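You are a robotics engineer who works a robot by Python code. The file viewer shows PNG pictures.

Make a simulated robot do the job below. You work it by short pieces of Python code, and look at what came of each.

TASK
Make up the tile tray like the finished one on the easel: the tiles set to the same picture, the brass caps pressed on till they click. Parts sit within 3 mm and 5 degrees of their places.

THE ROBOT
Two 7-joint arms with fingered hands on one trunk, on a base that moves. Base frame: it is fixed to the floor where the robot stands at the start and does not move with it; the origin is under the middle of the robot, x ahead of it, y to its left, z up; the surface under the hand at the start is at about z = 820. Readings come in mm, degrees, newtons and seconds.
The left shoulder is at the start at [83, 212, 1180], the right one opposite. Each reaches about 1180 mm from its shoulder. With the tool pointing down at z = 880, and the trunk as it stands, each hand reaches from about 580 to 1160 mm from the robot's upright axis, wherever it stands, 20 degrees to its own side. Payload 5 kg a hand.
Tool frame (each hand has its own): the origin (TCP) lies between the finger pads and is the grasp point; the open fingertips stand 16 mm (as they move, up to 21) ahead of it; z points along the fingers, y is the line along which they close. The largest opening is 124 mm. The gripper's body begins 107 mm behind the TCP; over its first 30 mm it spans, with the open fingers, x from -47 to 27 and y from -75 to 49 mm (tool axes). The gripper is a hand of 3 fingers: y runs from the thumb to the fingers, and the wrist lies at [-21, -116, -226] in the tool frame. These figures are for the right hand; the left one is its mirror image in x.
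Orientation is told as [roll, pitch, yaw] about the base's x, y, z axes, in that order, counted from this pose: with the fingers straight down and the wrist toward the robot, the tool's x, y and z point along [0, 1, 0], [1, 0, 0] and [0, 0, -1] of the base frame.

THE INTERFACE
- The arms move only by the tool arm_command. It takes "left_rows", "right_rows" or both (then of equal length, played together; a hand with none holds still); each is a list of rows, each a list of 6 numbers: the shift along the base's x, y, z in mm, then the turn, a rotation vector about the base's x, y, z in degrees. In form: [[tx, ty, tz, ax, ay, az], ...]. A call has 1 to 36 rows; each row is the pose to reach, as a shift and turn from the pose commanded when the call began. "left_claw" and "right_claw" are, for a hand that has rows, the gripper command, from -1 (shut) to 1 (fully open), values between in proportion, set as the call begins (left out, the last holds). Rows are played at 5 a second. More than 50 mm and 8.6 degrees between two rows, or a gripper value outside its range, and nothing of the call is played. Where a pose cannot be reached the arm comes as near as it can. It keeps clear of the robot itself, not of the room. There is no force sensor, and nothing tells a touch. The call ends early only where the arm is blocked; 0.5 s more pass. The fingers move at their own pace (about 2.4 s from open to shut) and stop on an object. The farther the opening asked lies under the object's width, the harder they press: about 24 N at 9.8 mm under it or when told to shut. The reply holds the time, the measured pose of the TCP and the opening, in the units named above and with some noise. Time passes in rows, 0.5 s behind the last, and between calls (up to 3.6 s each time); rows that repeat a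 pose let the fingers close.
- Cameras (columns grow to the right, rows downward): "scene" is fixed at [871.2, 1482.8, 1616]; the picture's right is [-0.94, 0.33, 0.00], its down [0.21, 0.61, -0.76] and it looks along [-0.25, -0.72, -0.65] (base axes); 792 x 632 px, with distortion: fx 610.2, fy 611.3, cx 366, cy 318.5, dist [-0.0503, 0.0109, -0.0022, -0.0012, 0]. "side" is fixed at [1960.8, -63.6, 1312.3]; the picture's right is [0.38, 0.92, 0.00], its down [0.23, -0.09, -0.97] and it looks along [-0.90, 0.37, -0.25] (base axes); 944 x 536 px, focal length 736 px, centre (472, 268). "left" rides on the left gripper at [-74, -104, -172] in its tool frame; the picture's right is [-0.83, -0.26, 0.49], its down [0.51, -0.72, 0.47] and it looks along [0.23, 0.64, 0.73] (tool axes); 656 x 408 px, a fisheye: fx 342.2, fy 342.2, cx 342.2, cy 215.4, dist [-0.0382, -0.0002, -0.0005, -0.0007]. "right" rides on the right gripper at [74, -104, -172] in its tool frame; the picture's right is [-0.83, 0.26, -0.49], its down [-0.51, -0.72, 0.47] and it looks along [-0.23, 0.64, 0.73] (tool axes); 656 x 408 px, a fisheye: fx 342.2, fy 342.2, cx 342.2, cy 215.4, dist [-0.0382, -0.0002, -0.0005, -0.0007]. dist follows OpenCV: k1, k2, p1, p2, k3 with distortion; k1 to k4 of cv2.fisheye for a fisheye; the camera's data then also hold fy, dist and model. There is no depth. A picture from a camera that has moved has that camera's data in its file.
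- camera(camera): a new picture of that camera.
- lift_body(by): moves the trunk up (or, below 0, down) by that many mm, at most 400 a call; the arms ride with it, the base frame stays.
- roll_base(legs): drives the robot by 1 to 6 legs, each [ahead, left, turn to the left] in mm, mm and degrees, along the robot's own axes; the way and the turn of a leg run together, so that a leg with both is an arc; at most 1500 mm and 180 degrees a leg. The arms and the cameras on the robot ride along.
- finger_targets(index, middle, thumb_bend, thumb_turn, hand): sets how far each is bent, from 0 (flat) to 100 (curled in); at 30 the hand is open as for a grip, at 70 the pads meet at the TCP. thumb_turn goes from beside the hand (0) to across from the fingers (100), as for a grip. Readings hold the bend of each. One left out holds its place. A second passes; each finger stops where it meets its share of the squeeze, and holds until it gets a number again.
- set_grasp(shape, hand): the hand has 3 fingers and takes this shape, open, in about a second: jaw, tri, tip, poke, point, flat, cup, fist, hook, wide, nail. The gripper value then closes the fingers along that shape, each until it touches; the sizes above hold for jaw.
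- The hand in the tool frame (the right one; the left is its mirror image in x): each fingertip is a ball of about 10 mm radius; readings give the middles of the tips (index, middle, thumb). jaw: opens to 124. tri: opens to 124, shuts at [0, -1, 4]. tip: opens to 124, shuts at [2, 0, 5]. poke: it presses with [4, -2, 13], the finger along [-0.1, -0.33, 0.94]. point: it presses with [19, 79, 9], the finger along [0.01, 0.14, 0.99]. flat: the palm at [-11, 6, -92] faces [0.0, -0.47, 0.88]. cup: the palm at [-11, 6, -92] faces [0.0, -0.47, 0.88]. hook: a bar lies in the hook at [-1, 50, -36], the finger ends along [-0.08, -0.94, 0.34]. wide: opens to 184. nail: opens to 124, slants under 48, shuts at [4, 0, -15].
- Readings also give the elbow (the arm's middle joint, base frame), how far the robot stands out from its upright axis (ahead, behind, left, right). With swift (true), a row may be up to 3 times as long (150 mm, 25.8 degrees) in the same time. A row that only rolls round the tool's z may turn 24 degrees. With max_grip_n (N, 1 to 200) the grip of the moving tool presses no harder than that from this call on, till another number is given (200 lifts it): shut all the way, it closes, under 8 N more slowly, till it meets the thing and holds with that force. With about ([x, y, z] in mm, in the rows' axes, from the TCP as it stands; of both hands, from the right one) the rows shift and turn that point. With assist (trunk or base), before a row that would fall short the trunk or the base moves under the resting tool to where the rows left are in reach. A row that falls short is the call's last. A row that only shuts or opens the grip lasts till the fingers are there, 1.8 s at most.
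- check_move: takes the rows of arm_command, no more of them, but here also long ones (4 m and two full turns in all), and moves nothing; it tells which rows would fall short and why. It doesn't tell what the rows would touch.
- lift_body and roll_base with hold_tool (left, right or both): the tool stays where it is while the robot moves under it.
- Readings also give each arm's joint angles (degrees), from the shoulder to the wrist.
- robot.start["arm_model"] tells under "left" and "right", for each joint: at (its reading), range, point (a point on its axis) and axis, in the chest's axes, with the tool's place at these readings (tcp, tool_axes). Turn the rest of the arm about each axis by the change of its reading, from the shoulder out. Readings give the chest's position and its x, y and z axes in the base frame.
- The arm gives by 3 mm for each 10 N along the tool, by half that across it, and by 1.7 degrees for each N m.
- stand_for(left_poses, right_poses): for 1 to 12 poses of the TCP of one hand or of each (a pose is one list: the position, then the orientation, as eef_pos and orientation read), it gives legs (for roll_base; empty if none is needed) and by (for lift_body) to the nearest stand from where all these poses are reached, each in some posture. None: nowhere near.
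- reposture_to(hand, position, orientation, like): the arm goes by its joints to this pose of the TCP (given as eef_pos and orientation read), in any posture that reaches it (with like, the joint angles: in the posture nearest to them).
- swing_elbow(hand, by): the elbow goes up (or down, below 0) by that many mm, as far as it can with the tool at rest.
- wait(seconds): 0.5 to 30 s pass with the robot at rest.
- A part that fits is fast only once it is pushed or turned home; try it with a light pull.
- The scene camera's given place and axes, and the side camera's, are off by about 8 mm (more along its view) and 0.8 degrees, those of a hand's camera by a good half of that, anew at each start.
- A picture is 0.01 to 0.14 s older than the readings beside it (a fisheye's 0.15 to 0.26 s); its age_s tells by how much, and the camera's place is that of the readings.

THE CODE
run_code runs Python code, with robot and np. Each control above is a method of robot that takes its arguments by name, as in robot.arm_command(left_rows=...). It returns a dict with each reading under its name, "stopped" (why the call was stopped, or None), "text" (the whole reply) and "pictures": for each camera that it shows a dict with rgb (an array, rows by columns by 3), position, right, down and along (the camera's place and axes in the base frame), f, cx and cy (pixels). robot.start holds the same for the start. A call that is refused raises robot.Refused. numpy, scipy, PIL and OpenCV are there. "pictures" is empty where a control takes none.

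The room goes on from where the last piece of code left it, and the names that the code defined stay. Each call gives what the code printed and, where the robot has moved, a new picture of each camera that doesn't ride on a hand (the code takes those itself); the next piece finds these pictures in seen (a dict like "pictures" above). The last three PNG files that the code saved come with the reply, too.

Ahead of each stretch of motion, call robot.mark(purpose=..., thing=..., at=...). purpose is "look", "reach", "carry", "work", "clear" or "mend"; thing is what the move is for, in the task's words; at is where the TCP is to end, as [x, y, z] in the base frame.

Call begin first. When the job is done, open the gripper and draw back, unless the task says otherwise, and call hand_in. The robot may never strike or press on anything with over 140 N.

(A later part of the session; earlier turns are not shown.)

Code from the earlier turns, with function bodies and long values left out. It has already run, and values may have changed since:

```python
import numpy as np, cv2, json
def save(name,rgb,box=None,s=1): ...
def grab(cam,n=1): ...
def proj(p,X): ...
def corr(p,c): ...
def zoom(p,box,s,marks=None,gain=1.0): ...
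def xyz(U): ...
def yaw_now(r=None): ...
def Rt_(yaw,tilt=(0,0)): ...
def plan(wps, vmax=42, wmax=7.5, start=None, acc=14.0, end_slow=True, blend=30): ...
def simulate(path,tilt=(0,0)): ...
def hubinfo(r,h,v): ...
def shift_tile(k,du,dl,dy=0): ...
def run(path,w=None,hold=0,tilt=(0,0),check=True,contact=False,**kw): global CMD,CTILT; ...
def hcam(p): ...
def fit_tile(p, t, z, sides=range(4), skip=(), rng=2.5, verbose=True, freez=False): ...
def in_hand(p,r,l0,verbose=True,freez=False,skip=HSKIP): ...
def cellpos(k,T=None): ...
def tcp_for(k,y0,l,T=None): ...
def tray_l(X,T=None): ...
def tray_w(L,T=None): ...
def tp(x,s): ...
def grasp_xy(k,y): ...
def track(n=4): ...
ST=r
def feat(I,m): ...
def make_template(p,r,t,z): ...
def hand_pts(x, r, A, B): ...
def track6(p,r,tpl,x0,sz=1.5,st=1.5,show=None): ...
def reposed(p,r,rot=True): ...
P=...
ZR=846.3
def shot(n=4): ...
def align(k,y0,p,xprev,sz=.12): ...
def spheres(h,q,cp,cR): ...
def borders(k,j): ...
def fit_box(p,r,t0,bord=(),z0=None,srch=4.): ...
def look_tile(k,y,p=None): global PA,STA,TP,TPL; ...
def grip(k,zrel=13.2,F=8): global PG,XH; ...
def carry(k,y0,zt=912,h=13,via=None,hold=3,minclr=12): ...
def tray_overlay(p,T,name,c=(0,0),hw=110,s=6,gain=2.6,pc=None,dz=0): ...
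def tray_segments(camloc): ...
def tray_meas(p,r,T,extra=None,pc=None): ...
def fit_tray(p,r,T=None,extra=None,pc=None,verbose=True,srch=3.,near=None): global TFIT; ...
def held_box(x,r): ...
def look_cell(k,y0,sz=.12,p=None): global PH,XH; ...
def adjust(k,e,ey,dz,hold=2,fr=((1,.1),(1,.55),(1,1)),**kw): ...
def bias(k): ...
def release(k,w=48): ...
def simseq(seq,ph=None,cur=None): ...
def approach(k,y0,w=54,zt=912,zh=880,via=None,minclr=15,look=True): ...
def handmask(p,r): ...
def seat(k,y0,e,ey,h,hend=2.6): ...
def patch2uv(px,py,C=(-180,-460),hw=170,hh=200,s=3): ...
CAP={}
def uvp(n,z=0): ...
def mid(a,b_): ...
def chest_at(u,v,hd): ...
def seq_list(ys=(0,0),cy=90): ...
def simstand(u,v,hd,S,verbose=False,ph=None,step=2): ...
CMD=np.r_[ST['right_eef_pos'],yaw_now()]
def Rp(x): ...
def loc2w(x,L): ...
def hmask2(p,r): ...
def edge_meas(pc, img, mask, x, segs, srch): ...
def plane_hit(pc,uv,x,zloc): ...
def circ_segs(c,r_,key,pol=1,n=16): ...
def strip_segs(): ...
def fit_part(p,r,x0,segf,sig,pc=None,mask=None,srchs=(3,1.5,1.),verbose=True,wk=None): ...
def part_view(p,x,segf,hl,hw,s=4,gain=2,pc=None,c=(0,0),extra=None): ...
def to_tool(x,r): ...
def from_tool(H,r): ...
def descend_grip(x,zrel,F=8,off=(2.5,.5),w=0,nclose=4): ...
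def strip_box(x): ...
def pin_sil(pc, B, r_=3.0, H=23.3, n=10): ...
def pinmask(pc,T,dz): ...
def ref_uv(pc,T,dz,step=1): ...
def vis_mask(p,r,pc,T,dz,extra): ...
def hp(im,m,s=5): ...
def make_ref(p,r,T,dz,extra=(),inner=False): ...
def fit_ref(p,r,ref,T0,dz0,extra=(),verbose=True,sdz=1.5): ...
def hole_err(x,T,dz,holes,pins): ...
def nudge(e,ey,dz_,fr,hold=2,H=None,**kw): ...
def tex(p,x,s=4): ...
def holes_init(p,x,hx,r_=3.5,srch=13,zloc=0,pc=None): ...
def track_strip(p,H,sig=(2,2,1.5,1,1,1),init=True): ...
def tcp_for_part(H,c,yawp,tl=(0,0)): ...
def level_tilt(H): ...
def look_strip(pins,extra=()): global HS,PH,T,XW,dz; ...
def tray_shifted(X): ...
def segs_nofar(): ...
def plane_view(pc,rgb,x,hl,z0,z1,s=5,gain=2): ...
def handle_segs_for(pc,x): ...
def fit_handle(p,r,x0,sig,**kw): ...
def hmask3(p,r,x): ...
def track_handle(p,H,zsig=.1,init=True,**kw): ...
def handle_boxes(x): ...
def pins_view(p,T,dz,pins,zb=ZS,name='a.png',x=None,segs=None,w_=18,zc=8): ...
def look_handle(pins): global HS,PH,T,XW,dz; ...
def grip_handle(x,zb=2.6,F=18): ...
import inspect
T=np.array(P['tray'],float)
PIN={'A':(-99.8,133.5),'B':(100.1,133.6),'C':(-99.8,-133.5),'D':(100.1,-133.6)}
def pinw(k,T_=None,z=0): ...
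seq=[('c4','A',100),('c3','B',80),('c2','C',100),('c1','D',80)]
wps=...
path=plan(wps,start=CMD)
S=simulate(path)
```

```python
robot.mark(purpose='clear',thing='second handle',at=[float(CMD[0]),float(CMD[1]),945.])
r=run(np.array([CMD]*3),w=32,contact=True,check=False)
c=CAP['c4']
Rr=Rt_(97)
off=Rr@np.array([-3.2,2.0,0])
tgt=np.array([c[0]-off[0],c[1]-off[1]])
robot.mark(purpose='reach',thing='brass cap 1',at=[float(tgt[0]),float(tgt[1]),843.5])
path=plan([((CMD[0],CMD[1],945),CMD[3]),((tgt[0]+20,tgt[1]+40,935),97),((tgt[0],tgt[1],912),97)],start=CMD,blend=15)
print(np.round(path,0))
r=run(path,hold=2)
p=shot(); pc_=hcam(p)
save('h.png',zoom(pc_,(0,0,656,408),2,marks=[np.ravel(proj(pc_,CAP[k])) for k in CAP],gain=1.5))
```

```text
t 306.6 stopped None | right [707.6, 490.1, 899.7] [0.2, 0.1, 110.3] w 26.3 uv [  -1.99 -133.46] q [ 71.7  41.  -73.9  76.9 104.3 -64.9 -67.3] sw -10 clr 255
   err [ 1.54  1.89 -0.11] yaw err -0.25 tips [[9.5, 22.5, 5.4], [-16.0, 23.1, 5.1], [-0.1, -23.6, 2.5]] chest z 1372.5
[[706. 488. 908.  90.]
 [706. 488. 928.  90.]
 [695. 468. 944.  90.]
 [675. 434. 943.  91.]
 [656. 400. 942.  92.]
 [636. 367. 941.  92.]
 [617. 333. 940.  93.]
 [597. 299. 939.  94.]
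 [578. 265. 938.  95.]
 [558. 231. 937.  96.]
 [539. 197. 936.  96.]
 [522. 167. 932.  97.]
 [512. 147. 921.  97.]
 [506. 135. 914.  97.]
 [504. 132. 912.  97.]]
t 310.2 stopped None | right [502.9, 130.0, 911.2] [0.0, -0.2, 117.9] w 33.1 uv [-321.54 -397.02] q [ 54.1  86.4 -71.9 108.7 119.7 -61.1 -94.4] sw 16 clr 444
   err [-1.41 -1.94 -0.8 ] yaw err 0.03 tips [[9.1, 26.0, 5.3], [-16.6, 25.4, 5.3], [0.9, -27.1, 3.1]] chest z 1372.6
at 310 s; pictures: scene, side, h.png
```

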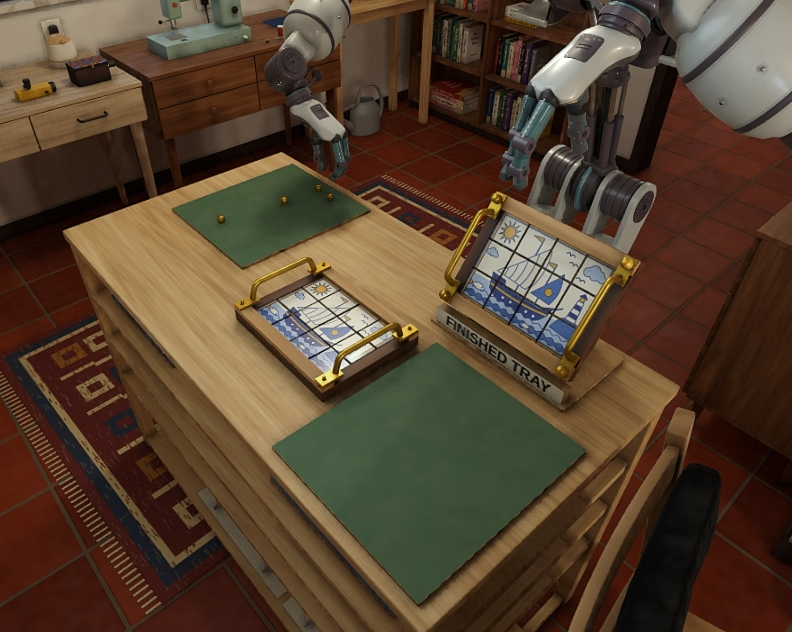

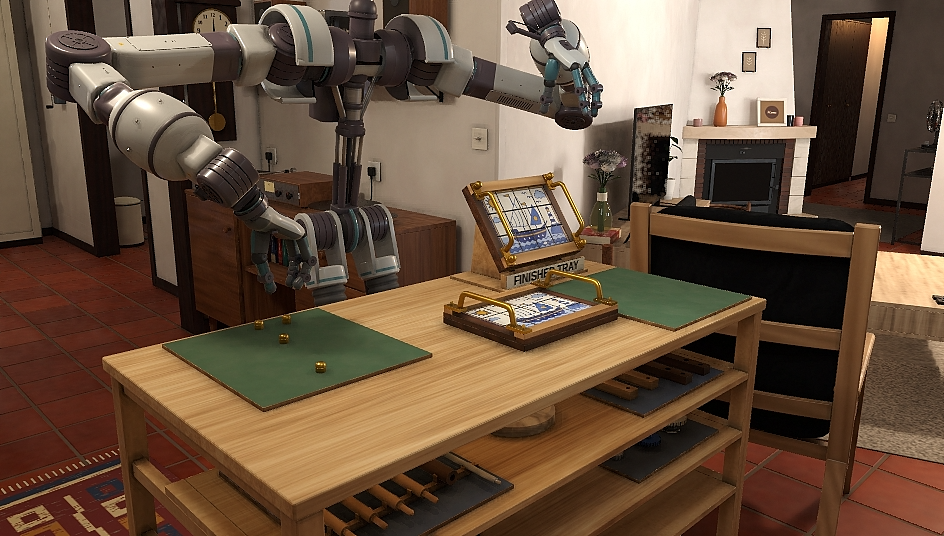

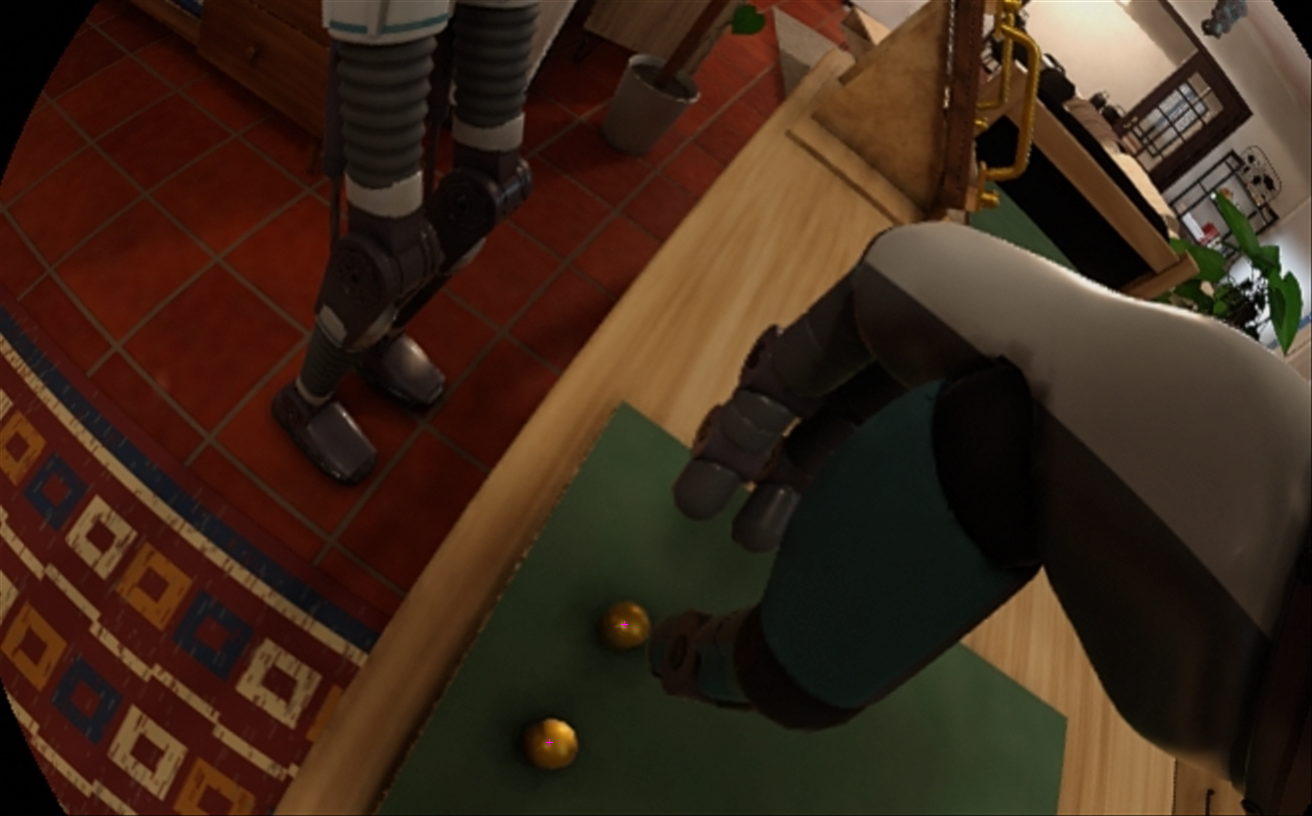

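```python
import cv2
from scipy.optimize import least_squares
from scipy.spatial import ConvexHull
from scipy.ndimage import map_coordinates
p=shot(8); pc_=hcam(p)
def cap_pts(B,R,h1,h2,axis=(0,0,1.),n=48):
    a=np.array(axis,float); a/=np.linalg.norm(a); e1=np.cross(a,[0,1,0.]); e1/=np.linalg.norm(e1); e2=np.cross(a,e1)
    th=np.linspace(0,2*np.pi,n,endpoint=False); ring=np.outer(np.cos(th),e1)+np.outer(np.sin(th),e2)
    out=[B+R*ring]
    for ph in np.linspace(0,np.pi/2,12):
        out.append(B+R*np.cos(ph)*ring+a*(h1+h2*np.sin(ph)))
    return np.vstack(out)
def cap_sil(pc,B,R,h1,h2,axis=(0,0,1.)):
    q=np.array(proj(pc,cap_pts(np.array(B,float),R,h1,h2,axis)))
    hl=ConvexHull(q); return q[hl.vertices],hl.equations
def cap_edge(pc,c0,rad,n=48,feat=None):
    rgb=pc['rgb'].astype(float)
    f=(rgb[...,0]-rgb[...,1]) if feat is None else feat
    pts=[]
    for th in np.linspace(0,2*np.pi,n,endpoint=False):
        d=np.array([np.cos(th),np.sin(th)]); s=np.arange(rad*0.55,rad*1.5,0.1)
        v=map_coordinates(f,[c0[1]+s*d[1],c0[0]+s*d[0]],order=1)
        out=np.median(v[-15:]); 
        g=np.gradient(cv2.GaussianBlur(v.reshape(-1,1),(1,0),0,sigmaY=5).ravel())
        i=np.argmin(g); pts.append([*(c0+s[i]*d),-g[i]*10,out])
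    return np.array(pts)
ims=[]
for k in ('c4','c3'):
    q=np.ravel(proj(pc_,CAP[k])); x0,y0=int(q[0])-22,int(q[1])-22
    E=cap_edge(pc_,q,12.5)
    ims.append(zoom(pc_,(x0,y0,x0+44,y0+44),14,marks=list(E[:,:2]),gain=2.2))
    print(k,np.round(E[:,2:].T,0))
save('a.png',np.hstack(ims))
```

```text
c4 [[ 5.  5.  5.  4.  5.  5.  5.  5.  5.  5.  5.  4.  3.  3.  3.  2.  2.  2.  2.  2.  2.  2.  2.  2.  3.  2.  3.  3.  3.  4.  5.  5.  5.  6.  6.  6.  6.  7.  7.
   8. 10. 10.  9.  9.  8.  7.  7.  6.]
 [ 4.  5.  5.  4.  3.  3.  3.  1. -1. -2. -2. -2. -3. -3. -2. -2. -2. -1. -2. -2. -1. -2. -2. -2. -3. -3. -3. -3. -4. -3. -3. -4. -4. -4. -4. -4. -5. -5. -5.
  -5. -4. -4. -4. -3. -4. -3. -3.  0.]]
c3 [[10.  9.  8.  7.  6.  6.  6.  6.  6.  7.  6.  6.  5.  5.  4.  4.  4.  3.  3.  4.  3.  3.  3.  3.  3.  3.  3.  3.  3.  4.  4.  4.  5.  6.  7.  9. 10. 11. 11.
  11. 12. 11. 10. 10. 11. 12. 11. 12.]
 [-3. -3. -3. -2. -3. -2. -2. -3. -3. -3. -2. -2. -2. -1. -2. -2. -2. -2. -1. -1. -2. -1. -1. -0. -1. -1. -1. -1. -1. -2. -2. -2. -2. -2. -2. -2. -2. -2. -3.
  -2. -2. -2. -3. -2. -2. -2. -3. -3.]]
at 310 s; pictures: a.png
```

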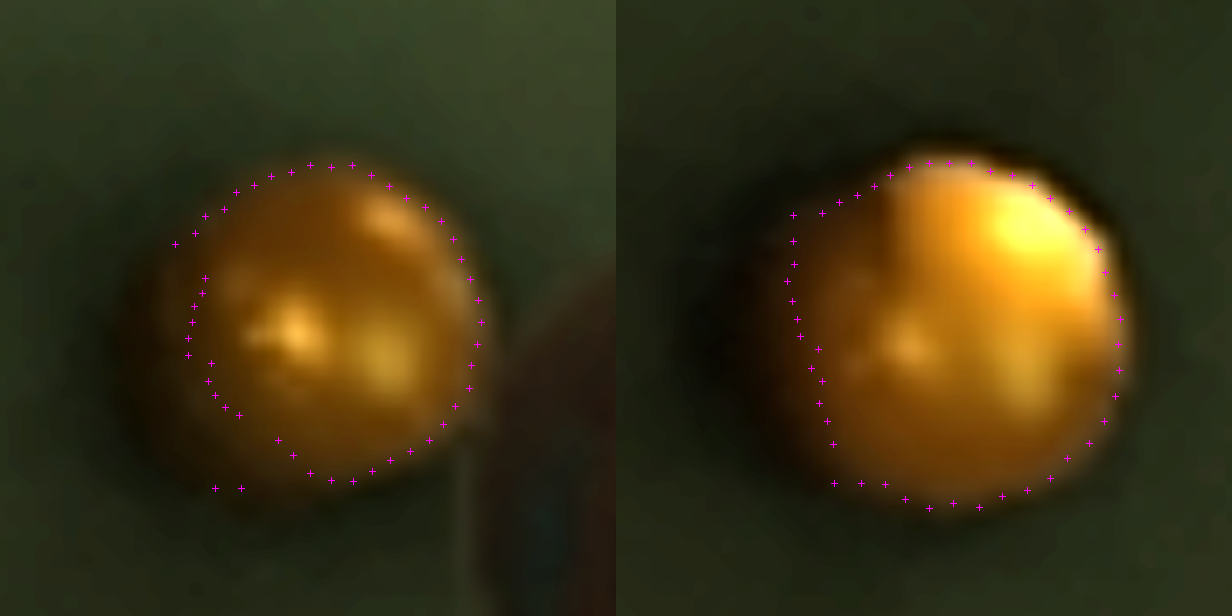

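```python
def chroma(pc):
    rgb=pc['rgb'].astype(float); return 100*(rgb[...,0]-rgb[...,1])/(rgb[...,0]+rgb[...,1]+6)
def sil_res(pc,B,dims,pts,axis=(0,0,1.)):
    _,eq=cap_sil(pc,B,*dims,axis=axis)
    return (pts@eq[:,:2].T+eq[:,2]).max(1)
obs={}
ims=[]
for k in ('c4','c3'):
    q=np.ravel(proj(pc_,CAP[k])); x0,y0=int(q[0])-22,int(q[1])-22
    E=cap_edge(pc_,q+[-.7,.5],13.,feat=chroma(pc_))
    if k=='c4': E=E[~((E[:,0]>q[0]+9)&(E[:,1]>q[1]-4))]
    obs[k]=E[:,:2]
def rs(x):
    return np.r_[sil_res(pc_,[x[0],x[1],827.5],x[4:7],obs['c4']),sil_res(pc_,[x[2],x[3],827.5],x[4:7],obs['c3']),(x[5]+x[6]-16.5)*.3]
s=least_squares(rs,[*CAP['c4'][:2],*CAP['c3'][:2],9.3,11,5.5],loss='soft_l1',f_scale=.3)
print(s.x,np.std(s.fun))
for i,k in enumerate(('c4','c3')):
    q=np.ravel(proj(pc_,CAP[k])); x0,y0=int(q[0])-22,int(q[1])-22
    sl,_=cap_sil(pc_,[*s.x[2*i:2*i+2],827.5],*s.x[4:7])
    ims.append(np.vstack([zoom(pc_,(x0,y0,x0+44,y0+44),10,marks=list(obs[k]),gain=3),zoom(pc_,(x0,y0,x0+44,y0+44),10,marks=list(sl),gain=3)]))
save('a.png',np.hstack(ims))
# side-camera close-up, many frames
ps=corr(grab('side',16),P['c_side'])
row=[]
for k in ('c1','c2'):
    q=np.ravel(proj(ps,CAP[k])); x0,y0=int(round(q[0]))-10,int(round(q[1]))-10
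    sl,_=cap_sil(ps,[*CAP[k][:2],827.5],*s.x[4:7])
    row.append(zoom(ps,(x0,y0,x0+20,y0+20),28,marks=list(sl),gain=1.3))
save('b.png',np.hstack(row))
```

```text
[507.09 135.87 523.44  79.46   9.72  10.64   5.25] 0.45099987387395984
at 310 s; pictures: a.png, b.png
```

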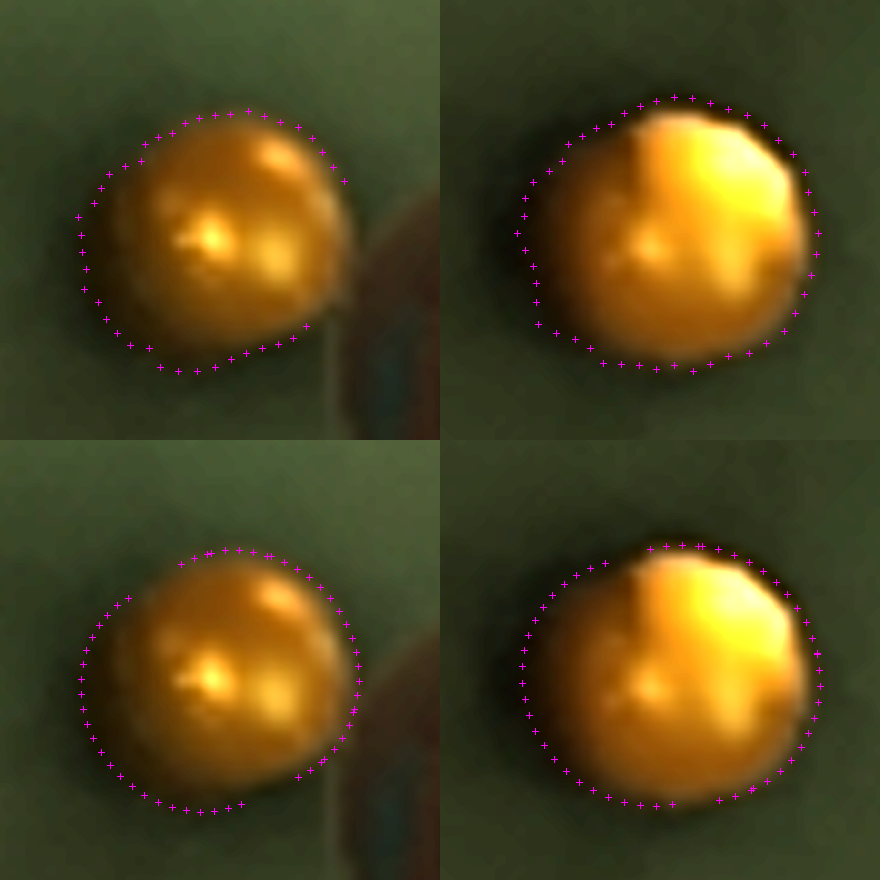

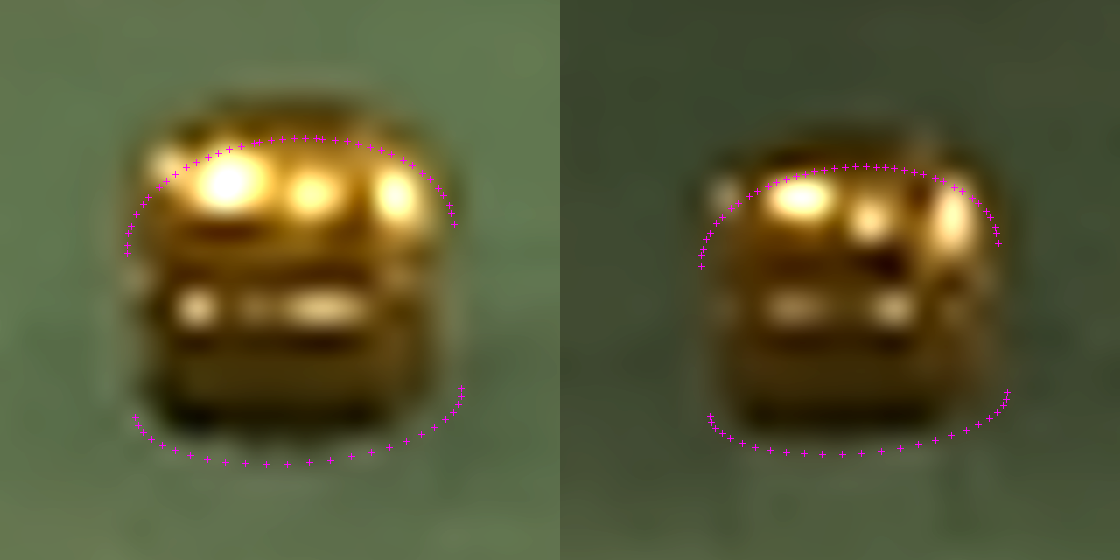

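```python
CAPM={'c4':s.x[0:2].copy(),'c3':s.x[2:4].copy()}
print(list(ST.keys()))
def cur(r=None):
    r=ST if r is None else r
    k=[k for k in r if 'eef_pos' in k and 'right' in k]
    return np.array(r[k[0]] if k else r['right']['eef_pos'],float)
print(cur())
print(to_tool(np.r_[CAPM['c4'],827.5,0,0,0],ST))
```

```text
['stopped', 'text', 't', 'left_eef_pos', 'left_orientation', 'left_gripper_width', 'left_shape', 'left_bend', 'left_fingertips', 'left_joint angles', 'left_elbow', 'right_eef_pos', 'right_orientation', 'right_gripper_width', 'right_shape', 'right_bend', 'right_fingertips', 'right_joint angles', 'right_elbow', "right joints allow a turn about the tool's z of", 'trunk travel left (down, up)', 'robot x, y, heading', 'stands out', 'chest position', 'chest axes', 'pictures']
[502.9 130.  911.2]
(array([-6.45,  2.94, 83.71]), array([[-0.88, -0.47,  0.  ],
       [-0.47,  0.88,  0.  ],
       [-0.  ,  0.  , -1.  ]]))
at 310 s; pictures: none, as the robot has not moved
```

```python
def Rtool(r=None):
    r=ST if r is None else r
    return to_tool(np.r_[cur(r),0,0,0],r)[1].T
print(Rtool(),Rt_(yaw_now()))
NEST=np.array([-3.6,2.0])
def tcp_over(xy,yaw,z,nest=NEST):
    o=Rt_(yaw)@np.r_[nest,0]; return np.array([xy[0]-o[0],xy[1]-o[1],z])
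goal=tcp_over(CAPM['c4'],97,843.9)
d=goal-cur(); print(goal,d)
# the arm is about 1 mm sticky on reversal: ask a little less sideways
cmd=np.array(CMD[:3])+d*np.array([.75,.75,1])
path=plan([((cmd[0],cmd[1],875),97),(tuple(cmd),97)],start=CMD,blend=10)
print(np.round(path,1))
r=run(path,hold=2,contact=True)
p=shot(6); pc_=hcam(p)
print(to_tool(np.r_[CAPM['c4'],827.5,0,0,0],ST)[0])
sl,_=cap_sil(pc_,[*CAPM['c4'],827.5],9.1,11,6)
q=sl.mean(0); x0,y0=int(q[0])-50,int(q[1])-50
save('a.png',np.hstack([zoom(pc_,(x0,y0,x0+100,y0+100),6,marks=list(sl),gain=3),zoom(pc_,(x0,y0,x0+100,y0+100),6,gain=3)]))
```

```text
Traceback (most recent call last):
  File "code162", line 3, in Rtool
    return to_tool(np.r_[cur(r),0,0,0],r)[1].T
           ~~~~~~~^^^^^^^^^^^^^^^^^^^^^^^
  File "code112", line 3, in to_tool
    R=Rtool(r['right_orientation']); return (x[:3]-r['right_eef_pos'])@R,R.T@Rp(x)
  File "code162", line 3, in Rtool
    return to_tool(np.r_[cur(r),0,0,0],r)[1].T
                         ~~~^^^
  File "code161", line 5, in cur
    k=[k for k in r if 'eef_pos' in k and 'right' in k]
                       ^^^^^^^^^^^^^^
TypeError: argument of type 'float' is not iterable
at 310 s; pictures: none, as the robot has not moved
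```

```python
from scipy.spatial.transform import Rotation as _Rot
_R0=np.array([[0,1,0],[1,0,0],[0,0,-1.]]).T
def Rtool(o):
    return _Rot.from_euler('xyz',np.asarray(o,float),degrees=True).as_matrix()@_R0
print(Rtool(ST['right_orientation']),Rt_(yaw_now()))
print(to_tool(np.r_[CAPM['c4'],827.5,0,0,0],ST))
import types,dis
mine={'cur','Rtool','T','PIN','pinw','seq','wps','S','s','rs','obs','chroma','sil_res','cap_pts','cap_sil','cap_edge','c','Rr','off','tgt','ps','pc','pc_','rows','row','ims','E','q','sl','CAPM','out','im','NEST','goal','d','cmd','tcp_over','k','y','f','hw'}
def gl(code):
    o={i.argval for i in dis.get_instructions(code) if i.opname=='LOAD_GLOBAL'}
    for c_ in code.co_consts:
        if isinstance(c_,types.CodeType): o|=gl(c_)
    return o
for n_,f_ in list(globals().items()):
    if isinstance(f_,types.FunctionType) and f_.__code__.co_filename.startswith('code'):
        u_=gl(f_.__code__)&mine
        if u_: print(n_,f_.__code__.co_filename,u_)
```

```text
[[-0.88 -0.47 -0.  ]
 [-0.47  0.88  0.  ]
 [ 0.    0.   -1.  ]] [[-0.88 -0.47  0.  ]
 [-0.47  0.88  0.  ]
 [ 0.    0.   -1.  ]]
(array([-6.45,  2.94, 83.71]), array([[-0.88, -0.47,  0.  ],
       [-0.47,  0.88,  0.  ],
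       [-0.  ,  0.  , -1.  ]]))
ev code13 {'Rtool'}
fingroom code17 {'Rtool'}
rows_of code24 {'Rtool'}
hubinfo code25 {'Rtool'}
in_hand code28 {'Rtool'}
handmask code78 {'Rtool'}
hand_pts code43 {'Rtool'}
reposed code46 {'Rtool'}
grip code55 {'Rtool'}
hmask2 code111 {'Rtool'}
to_tool code112 {'Rtool'}
from_tool code112 {'Rtool'}
look_strip code128 {'T'}
tray_shifted code130 {'T'}
look_handle code144 {'T'}
pinw code156 {'T', 'PIN'}
cap_sil code159 {'cap_pts'}
sil_res code160 {'cap_sil'}
rs code160 {'pc_', 'obs', 'sil_res'}
at 310 s; pictures: none, as the robot has not moved
```

```python
def cur(): return np.array(ST['right_eef_pos'],float)
NEST=np.array([-3.6,2.0])
def tcp_over(xy,yaw,z,nest=NEST):
    o=Rt_(yaw)@np.r_[nest,0]; return np.array([xy[0]-o[0],xy[1]-o[1],z])
goal=tcp_over(CAPM['c4'],97,843.9)
dd=goal-cur(); print(goal,dd)
cmd=np.array(CMD[:3])+dd*np.array([.75,.75,1])
path=plan([((cmd[0],cmd[1],875),97),(tuple(cmd),97)],start=CMD,blend=10)
print(np.round(path,1))
r=run(path,hold=2,contact=True)
p=shot(6); pc_=hcam(p)
print(to_tool(np.r_[CAPM['c4'],827.5,0,0,0],ST)[0])
sl,_=cap_sil(pc_,[*CAPM['c4'],827.5],9.1,11,6)
q=sl.mean(0); x0,y0=int(q[0])-50,int(q[1])-50
save('a.png',np.hstack([zoom(pc_,(x0,y0,x0+100,y0+100),6,marks=list(sl),gain=3),zoom(pc_,(x0,y0,x0+100,y0+100),6,gain=3)]))
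```

```text
[504.84 132.42 843.9 ] [  1.94   2.42 -67.3 ]
[[504.6 132.3 904.7  97. ]
 [505.4 133.2 885.4  97. ]
 [505.8 133.8 862.1  97. ]
 [505.8 133.8 848.6  97. ]
 [505.8 133.8 844.7  97. ]]
t 311.8 stopped None | right [505.6, 132.9, 845.2] [0.0, -0.2, 117.9] w 33.1 uv [-317.98 -395.28] q [ 54.   82.2 -77.2 103.8 118.9 -57.  -98.1] sw 19 clr 445
   err [-0.17 -0.85  0.5 ] yaw err 0.03 tips [[9.1, 26.0, 5.3], [-16.6, 25.4, 5.3], [0.9, -27.1, 3.1]] chest z 1370.5
[-2.7   1.87 17.71]
at 312 s; pictures: scene, side, a.png
```

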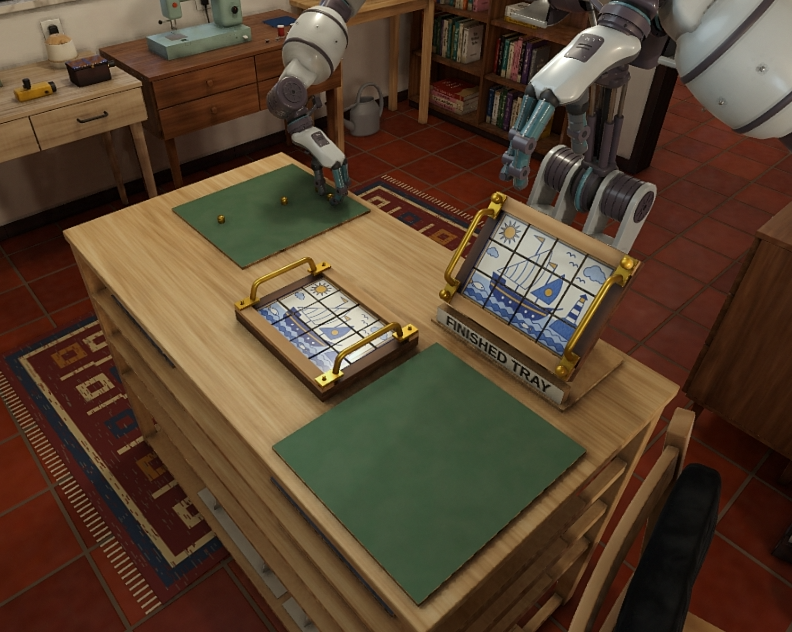

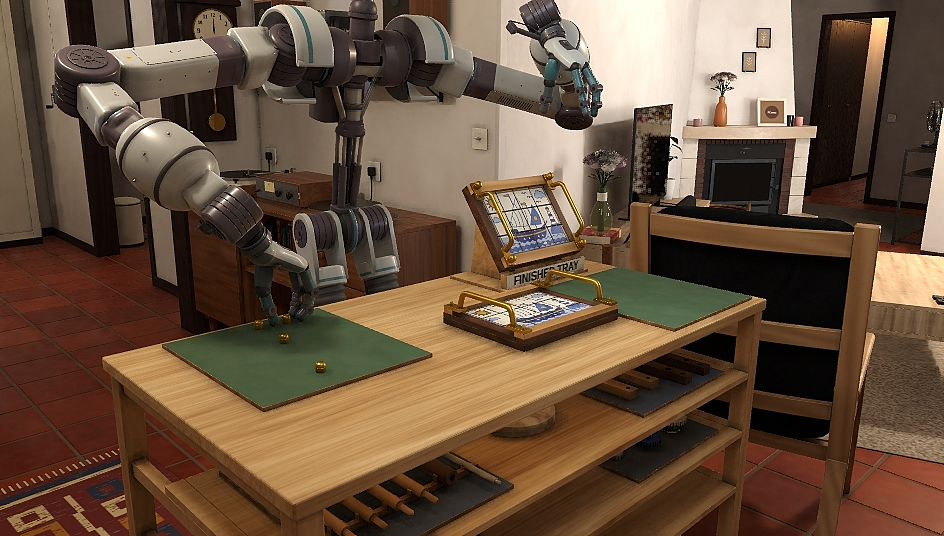

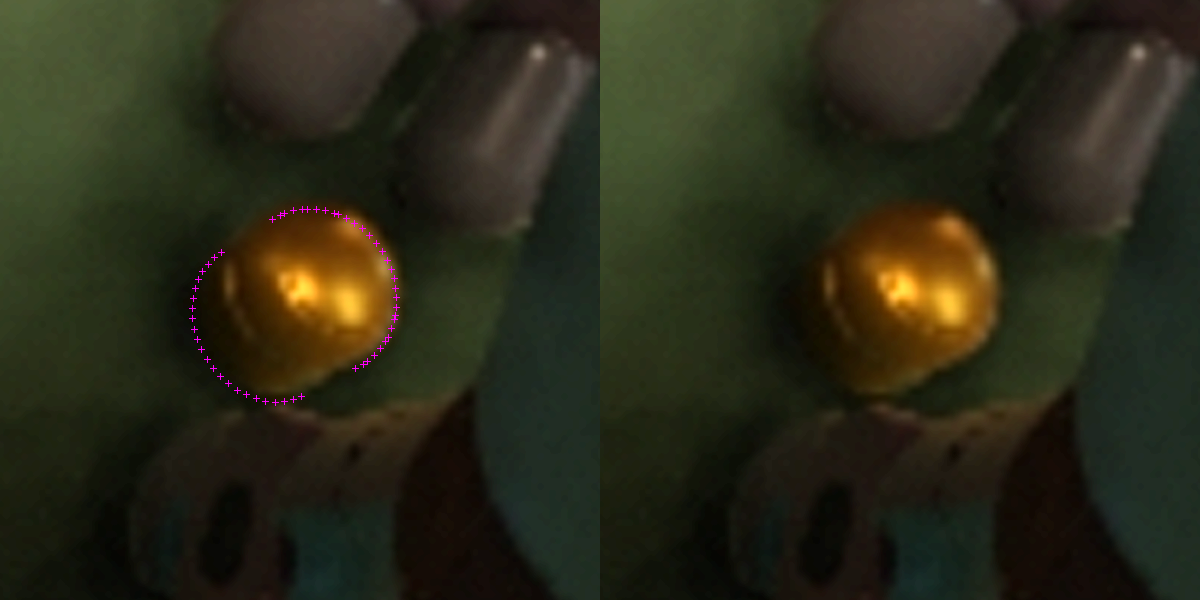

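```python
p_open=pc_; r_open=dict(ST)
tg=np.array(CMD,float); tg[2]-=1.3
r=run(np.array([tg]*5),w=0,contact=True,check=False,max_grip_n=8)
p=shot(6); pc_=hcam(p)
print(to_tool(np.r_[CAPM['c4'],827.5,0,0,0],ST)[0])
sl,_=cap_sil(pc_,[*CAPM['c4'],827.5],9.1,11,6)
q=sl.mean(0); x0,y0=int(q[0])-50,int(q[1])-50
save('a.png',np.hstack([zoom(pc_,(x0,y0,x0+100,y0+100),6,marks=list(sl),gain=3),zoom(pc_,(x0,y0,x0+100,y0+100),6,gain=3)]))
```

```text
t 313.3 stopped None | right [506.2, 134.4, 845.0] [0.1, -0.2, 117.9] w 8.3 uv [-316.89 -394.09] q [ 53.9  82.1 -77.1 103.8 118.9 -57.  -98.1] sw 19 clr 444
   err [0.43 0.65 1.6 ] yaw err 0.03 tips [[8.2, 13.1, 4.8], [-15.5, 9.2, 4.7], [0.0, -18.3, 4.3]] chest z 1370.3
[-1.5   0.82 17.5 ]
at 313 s; pictures: scene, side, a.png
```

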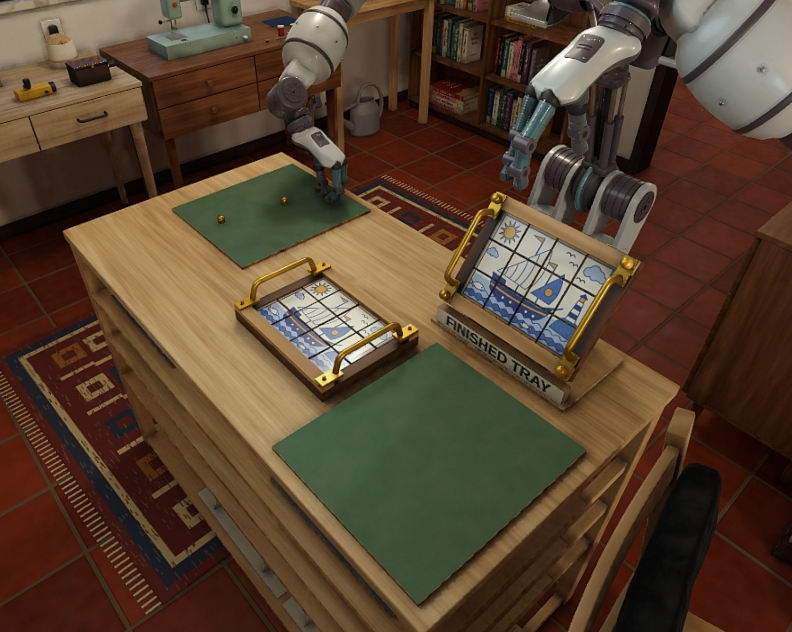

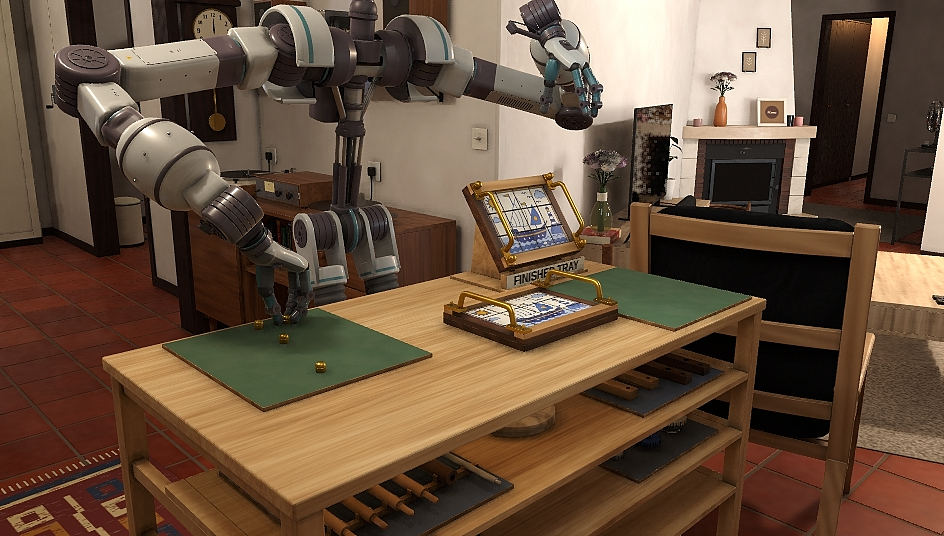

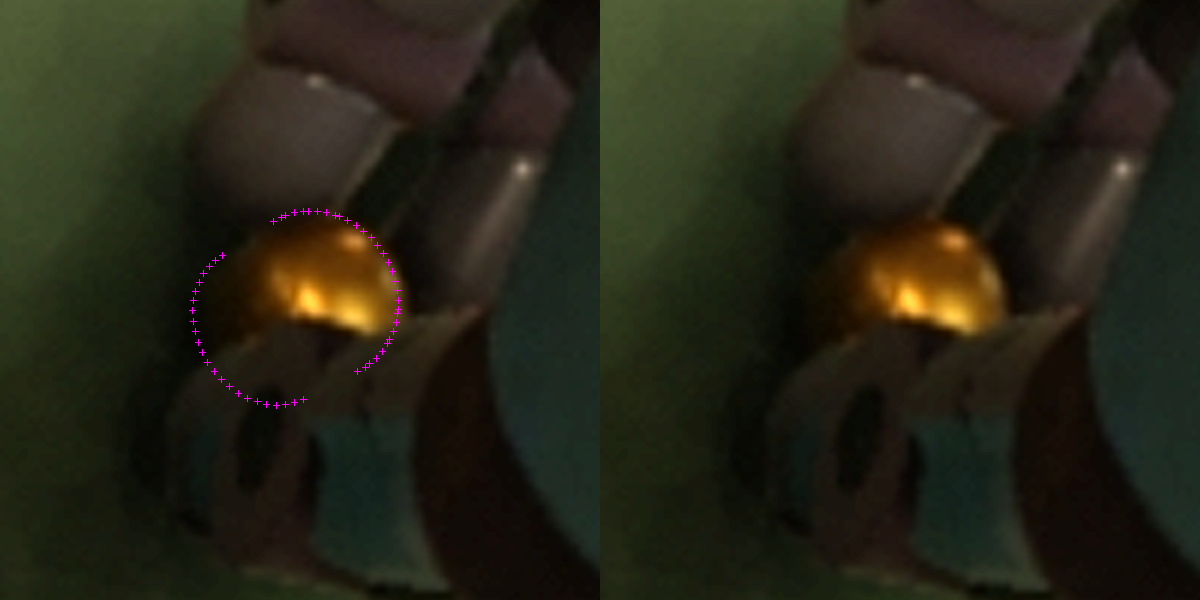

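```python
def circum(r=None):
    r=ST if r is None else r
    t=np.array(r['right_fingertips'],float)[:,:2]
    A=2*(t[:2]-t[2]); b=(t[:2]**2).sum(1)-(t[2]**2).sum()
    c_=np.linalg.solve(A,b); return c_,np.linalg.norm(t[2]-c_)
print(ST['right_fingertips'],circum())
def toolcam(pc,r=None):
    r=ST if r is None else r
    R=Rtool(r['right_orientation']); o=dict(pc)
    o['position']=(np.array(pc['position'])-np.array(r['right_eef_pos']))@R
    for k_ in ('right','down','along'): o[k_]=np.array(pc[k_])@R
    return o
tc_open=toolcam(p_open,r_open); tc_now=toolcam(pc_)
print(tc_open['position'],tc_now['position'],tc_open['along'],tc_now['along'])
# cap in the open picture, in tool axes
UP=(0,0,-1.)
q=np.ravel(proj(tc_open,np.array([-2.7,2.3,9.])))
E=cap_edge(tc_open,q,16.,feat=chroma(tc_open))
ok=~((E[:,1]>q[1]+14))
for zb in (16.,17.5):
    s_=least_squares(lambda x:sil_res(tc_open,[x[0],x[1],zb],(x[2],11,6),E[ok,:2],axis=UP),[-2.7,2,9.5],loss='soft_l1',f_scale=.3)
    print(zb,s_.x,np.std(s_.fun))
# shift of the bright dome between the two pictures
a=tc_open['rgb'].astype(np.float32); b=tc_now['rgb'].astype(np.float32)
qi=np.round(q).astype(int); print(qi)
sl,_=cap_sil(tc_open,[*s_.x[:2],17.5],s_.x[2]-.5,11,6,axis=UP)
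x0,y0=qi[0]-30,qi[1]-30
cc,_=circum()
sl2,_=cap_sil(tc_now,[*cc,17.5],9.,11,6,axis=UP)
sl3,_=cap_sil(tc_now,[*cc,16.],9.,11,6,axis=UP)
save('a.png',np.hstack([zoom(tc_open,(x0,y0,x0+60,y0+60),8,marks=list(sl),gain=3),zoom(tc_now,(x0,y0,x0+60,y0+60),8,marks=list(sl2),gain=3),zoom(tc_now,(x0,y0,x0+60,y0+60),8,marks=list(sl3),gain=3)]))
px,py=pinw('A')
for y_ in (90,97,105,112):
    path=plan([((CMD[0],CMD[1],935),97),((px,py,942),y_),((px,py,876),y_)],start=CMD)
    S=np.array(simulate(path)); print(y_,np.round(S[-8:,0]),np.round(S[-1],0))
```

```text
[[8.2, 13.1, 4.8], [-15.5, 9.2, 4.7], [0.0, -18.3, 4.3]] (array([-1.63, -1.1 ]), np.float64(17.274774272704594))
[  75.87 -103.18 -166.15] [  75.87 -103.18 -166.15] [-0.24  0.64  0.73] [-0.24  0.64  0.73]
16.0 [-2.57  2.4   9.29] 1.2992216546975845
17.5 [-3.26  3.33  9.38] 1.2903244908794544
[352 286]
sim rows 21 min-norm: clr 37 mar 29 sw -16..18 end -16 err 0.0002 | fixed swivel: clr 37 mar 17
90 [70. 44. 37. 53. 70. 60. 56. 56.] [ 56.  50. -16.   0.]
sim rows 21 min-norm: clr 33 mar 30 sw -16..18 end -16 err 0.0002 | fixed swivel: clr 33 mar 18
97 [70. 42. 33. 48. 65. 57. 53. 53.] [ 53.  49. -16.   0.]
sim rows 21 min-norm: clr 29 mar 30 sw -17..18 end -17 err 0.0002 | fixed swivel: clr 29 mar 18
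105 [70. 41. 29. 42. 59. 54. 50. 50.] [ 50.  47. -17.   0.]
sim rows 21 min-norm: clr 25 mar 31 sw -17..18 end -17 err 0.0002 | fixed swivel: clr 25 mar 18
112 [70. 40. 25. 36. 53. 51. 47. 46.] [ 46.  45. -17.   0.]
at 313 s; pictures: a.png
```

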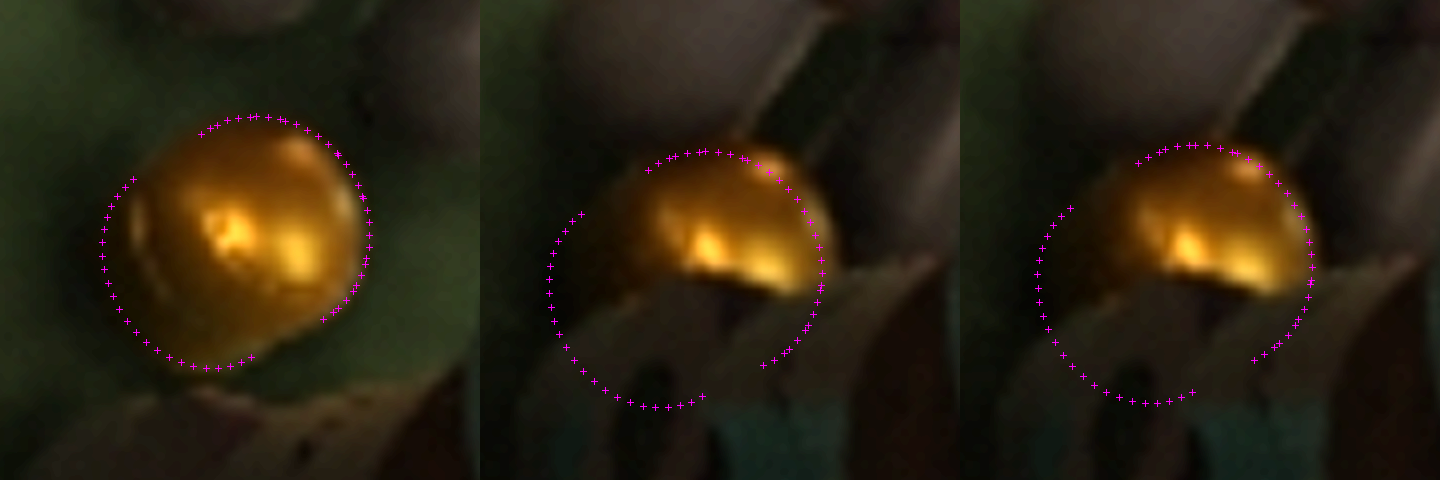

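```python
def jac(tc,X):
    X=np.array(X,float); q0=np.ravel(proj(tc,X))
    return np.array([np.ravel(proj(tc,X+e_))-q0 for e_ in np.eye(3)]).T
J=jac(tc_now,[-2,0,6.]); print(J)
# sub-pixel shift by masked matching on the upper part of the dome
def match_shift(a,b,mask,x0=(0,0)):
    yy,xx=np.nonzero(mask)
    A=np.stack([a[...,c_][yy,xx] for c_ in range(3)],1).astype(float)
    def f_(x):
        B=np.stack([map_coordinates(b[...,c_].astype(float),[yy+x[1],xx+x[0]],order=1) for c_ in range(3)],1)
        return (B*x[2]-A).ravel()
    s_=least_squares(f_,[*x0,1.],loss='soft_l1',f_scale=4,diff_step=None,x_scale=[1,1,.1])
    return s_.x,np.std(s_.fun)
m=np.zeros(a.shape[:2],np.uint8)
sl,_=cap_sil(tc_open,[-2.57,2.4,16],9.6,11,6,axis=UP); cv2.fillPoly(m,[np.round(sl).astype(np.int32)],1)
m[qi[1]+1:]=0; m[:,:qi[0]-8]=0
sh,sd=match_shift(a,b,m>0,(-1,1.9)); print(sh,sd)
dxy=np.linalg.solve(J[:,:2],sh[:2]); print('moved',dxy)
los=-np.linalg.solve(J[:,:2],J[:,2]); print('per mm z',los)
for zb in (14,15,16,17): print(zb,np.array([-2.57,2.4])+dxy+los*(zb-16))
```

```text
[[-1.31  0.39 -0.82]
 [-0.7  -1.33  0.48]]
[-1.27  2.24  1.1 ] 3.3706958405847325
moved [ 0.4  -1.89]
per mm z [-0.45  0.6 ]
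14 [-1.27 -0.69]
15 [-1.72 -0.09]
16 [-2.17  0.51]
17 [-2.62  1.11]
at 313 s; pictures: none, as the robot has not moved
```

```python
HC=np.array([-1.7,-0.4,15.0])
p_grip=tc_now; r_grip=dict(ST)
YA=105
goal=tcp_over(pinw('A'),YA,942,nest=HC[:2])
via=np.ravel(xyz(np.array([-92,-20,942.])))
robot.mark(purpose='carry',thing='brass cap 1',at=[float(goal[0]),float(goal[1]),880.])
path=plan([((CMD[0],CMD[1],925),97),((via[0],via[1],942),103),(tuple(goal),YA)],start=CMD,blend=40,vmax=38,acc=11)
S=np.array(simulate(path)); print(np.round(np.c_[path,S[:,:2]],0))
assert S[:,0].min()>35
r=run(path,hold=2)
print(circum())
p=shot(8); pc_=hcam(p)
PA=np.r_[pinw('A'),ZR+15]
save('h.png',zoom(pc_,(0,0,656,408),2,marks=[np.ravel(proj(pc_,PA))],gain=1.5))
q=np.ravel(proj(pc_,PA)); x0,y0=int(q[0])-55,int(q[1])-60
save('a.png',zoom(pc_,(x0,y0,x0+120,y0+110),8,marks=[q,np.ravel(proj(pc_,PA+[0,0,9.5]))],gain=2.2))
```

```text
Traceback (most recent call last):
  File "code24", line 31, in simulate
    q,n=ik('right',q,w[:3],Rt_(w[3],tilt),c1,R1,10)
        ~~^^^^^^^^^^^^^^^^^^^^^^^^^^^^^^^^^^^^^^^^^
  File "code11", line 32, in ik
    J,t,R,pts=jac(h,q); e=np.r_[(p-t)/300,Rot.from_matrix(Rc@R.T).as_rotvec()]
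              ~~~^^^^^
  File "code167", line 2, in jac
    X=np.array(X,float); q0=np.ravel(proj(tc,X))
                                     ~~~~^^^^^^
  File "code3", line 9, in proj
    X=np.asarray(X,float); sh=X.shape[:-1]; X=X.reshape(-1,3)
                                              ~~~~~~~~~^^^^^^
ValueError: cannot reshape array of size 7 into shape (3)
at 313 s; pictures: none, as the robot has not moved
```

```python
imjac=jac
import gc,linecache
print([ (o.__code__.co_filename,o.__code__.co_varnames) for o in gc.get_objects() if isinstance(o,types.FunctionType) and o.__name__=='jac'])
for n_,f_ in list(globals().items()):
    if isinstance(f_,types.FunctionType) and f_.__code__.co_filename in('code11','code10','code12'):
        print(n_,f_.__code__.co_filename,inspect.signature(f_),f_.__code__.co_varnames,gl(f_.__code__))
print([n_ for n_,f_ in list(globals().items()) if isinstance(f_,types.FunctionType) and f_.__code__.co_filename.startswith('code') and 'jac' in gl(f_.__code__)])
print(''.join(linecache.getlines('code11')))
```

```text
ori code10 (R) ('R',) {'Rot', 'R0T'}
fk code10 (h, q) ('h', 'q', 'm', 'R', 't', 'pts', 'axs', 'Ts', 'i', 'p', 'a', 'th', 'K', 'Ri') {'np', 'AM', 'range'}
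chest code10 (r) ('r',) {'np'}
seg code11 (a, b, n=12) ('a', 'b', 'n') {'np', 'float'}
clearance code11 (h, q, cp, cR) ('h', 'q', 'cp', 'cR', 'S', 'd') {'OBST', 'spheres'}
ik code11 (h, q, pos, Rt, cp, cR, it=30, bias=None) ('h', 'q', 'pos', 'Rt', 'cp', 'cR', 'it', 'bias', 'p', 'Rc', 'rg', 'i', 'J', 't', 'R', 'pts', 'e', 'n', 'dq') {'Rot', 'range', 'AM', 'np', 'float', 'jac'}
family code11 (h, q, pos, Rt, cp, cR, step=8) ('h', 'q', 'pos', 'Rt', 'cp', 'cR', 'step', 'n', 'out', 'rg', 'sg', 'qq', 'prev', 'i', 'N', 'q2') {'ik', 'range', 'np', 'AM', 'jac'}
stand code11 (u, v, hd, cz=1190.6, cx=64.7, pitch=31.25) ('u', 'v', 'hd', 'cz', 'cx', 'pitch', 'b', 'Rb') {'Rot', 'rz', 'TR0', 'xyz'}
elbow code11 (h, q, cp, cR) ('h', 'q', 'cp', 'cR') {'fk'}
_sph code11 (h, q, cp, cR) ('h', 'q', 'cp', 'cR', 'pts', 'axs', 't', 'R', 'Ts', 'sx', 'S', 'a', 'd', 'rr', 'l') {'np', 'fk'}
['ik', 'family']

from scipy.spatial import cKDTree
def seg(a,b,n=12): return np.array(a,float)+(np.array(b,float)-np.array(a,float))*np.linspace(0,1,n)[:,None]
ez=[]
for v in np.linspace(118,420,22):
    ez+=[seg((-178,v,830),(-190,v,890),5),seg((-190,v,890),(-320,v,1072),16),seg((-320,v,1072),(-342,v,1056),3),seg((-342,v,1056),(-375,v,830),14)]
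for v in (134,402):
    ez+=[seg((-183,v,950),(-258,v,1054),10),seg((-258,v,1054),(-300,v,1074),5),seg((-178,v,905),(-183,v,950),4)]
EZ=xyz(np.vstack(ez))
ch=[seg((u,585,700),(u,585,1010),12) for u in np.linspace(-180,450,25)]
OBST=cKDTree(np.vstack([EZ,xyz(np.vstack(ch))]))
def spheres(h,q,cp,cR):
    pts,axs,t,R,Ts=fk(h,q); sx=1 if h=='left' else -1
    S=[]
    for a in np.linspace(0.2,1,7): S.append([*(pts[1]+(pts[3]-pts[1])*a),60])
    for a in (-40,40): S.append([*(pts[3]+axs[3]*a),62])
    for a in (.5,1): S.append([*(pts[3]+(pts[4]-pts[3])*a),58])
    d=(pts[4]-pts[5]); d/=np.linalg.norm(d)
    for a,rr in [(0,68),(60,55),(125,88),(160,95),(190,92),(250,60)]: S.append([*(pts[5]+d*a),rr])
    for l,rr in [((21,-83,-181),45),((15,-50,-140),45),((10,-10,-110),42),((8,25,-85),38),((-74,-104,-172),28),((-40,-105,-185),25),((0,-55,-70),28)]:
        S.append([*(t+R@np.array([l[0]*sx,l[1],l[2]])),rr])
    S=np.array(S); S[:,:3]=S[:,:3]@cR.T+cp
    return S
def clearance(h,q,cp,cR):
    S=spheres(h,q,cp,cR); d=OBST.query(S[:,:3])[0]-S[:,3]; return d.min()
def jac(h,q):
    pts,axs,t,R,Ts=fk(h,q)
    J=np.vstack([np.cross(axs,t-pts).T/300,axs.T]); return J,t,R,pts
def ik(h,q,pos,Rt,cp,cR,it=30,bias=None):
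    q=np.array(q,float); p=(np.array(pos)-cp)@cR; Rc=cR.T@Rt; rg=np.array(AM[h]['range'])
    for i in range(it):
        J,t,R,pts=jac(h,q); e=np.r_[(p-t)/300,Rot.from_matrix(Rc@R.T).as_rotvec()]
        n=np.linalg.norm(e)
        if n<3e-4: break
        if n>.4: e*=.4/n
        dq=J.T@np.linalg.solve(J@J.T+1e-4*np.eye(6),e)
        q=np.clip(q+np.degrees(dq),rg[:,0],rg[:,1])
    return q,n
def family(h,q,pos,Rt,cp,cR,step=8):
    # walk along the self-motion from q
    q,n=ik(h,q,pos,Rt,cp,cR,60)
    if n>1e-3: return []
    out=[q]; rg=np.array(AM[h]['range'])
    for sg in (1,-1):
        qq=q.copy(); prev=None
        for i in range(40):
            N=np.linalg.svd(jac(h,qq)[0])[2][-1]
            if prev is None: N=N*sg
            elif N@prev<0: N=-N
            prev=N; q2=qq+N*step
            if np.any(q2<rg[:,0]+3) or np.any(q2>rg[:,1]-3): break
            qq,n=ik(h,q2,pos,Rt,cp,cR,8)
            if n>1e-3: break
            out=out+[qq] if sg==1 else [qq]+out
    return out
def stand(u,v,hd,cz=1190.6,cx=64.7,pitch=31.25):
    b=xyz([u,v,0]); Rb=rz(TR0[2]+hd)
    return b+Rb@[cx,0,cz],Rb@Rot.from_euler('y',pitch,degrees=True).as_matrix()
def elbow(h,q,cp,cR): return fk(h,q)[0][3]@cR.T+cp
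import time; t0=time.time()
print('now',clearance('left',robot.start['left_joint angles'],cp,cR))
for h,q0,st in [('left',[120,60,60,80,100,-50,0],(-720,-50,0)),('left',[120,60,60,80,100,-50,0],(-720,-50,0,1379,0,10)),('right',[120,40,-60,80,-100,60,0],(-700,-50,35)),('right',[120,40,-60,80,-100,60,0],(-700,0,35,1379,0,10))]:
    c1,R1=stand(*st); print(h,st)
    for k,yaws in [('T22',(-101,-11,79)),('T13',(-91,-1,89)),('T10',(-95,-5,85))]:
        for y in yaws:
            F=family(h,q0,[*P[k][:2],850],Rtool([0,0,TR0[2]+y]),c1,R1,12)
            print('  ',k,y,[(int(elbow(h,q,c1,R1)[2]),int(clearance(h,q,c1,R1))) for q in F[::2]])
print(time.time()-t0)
at 313 s; pictures: none, as the robot has not moved
```

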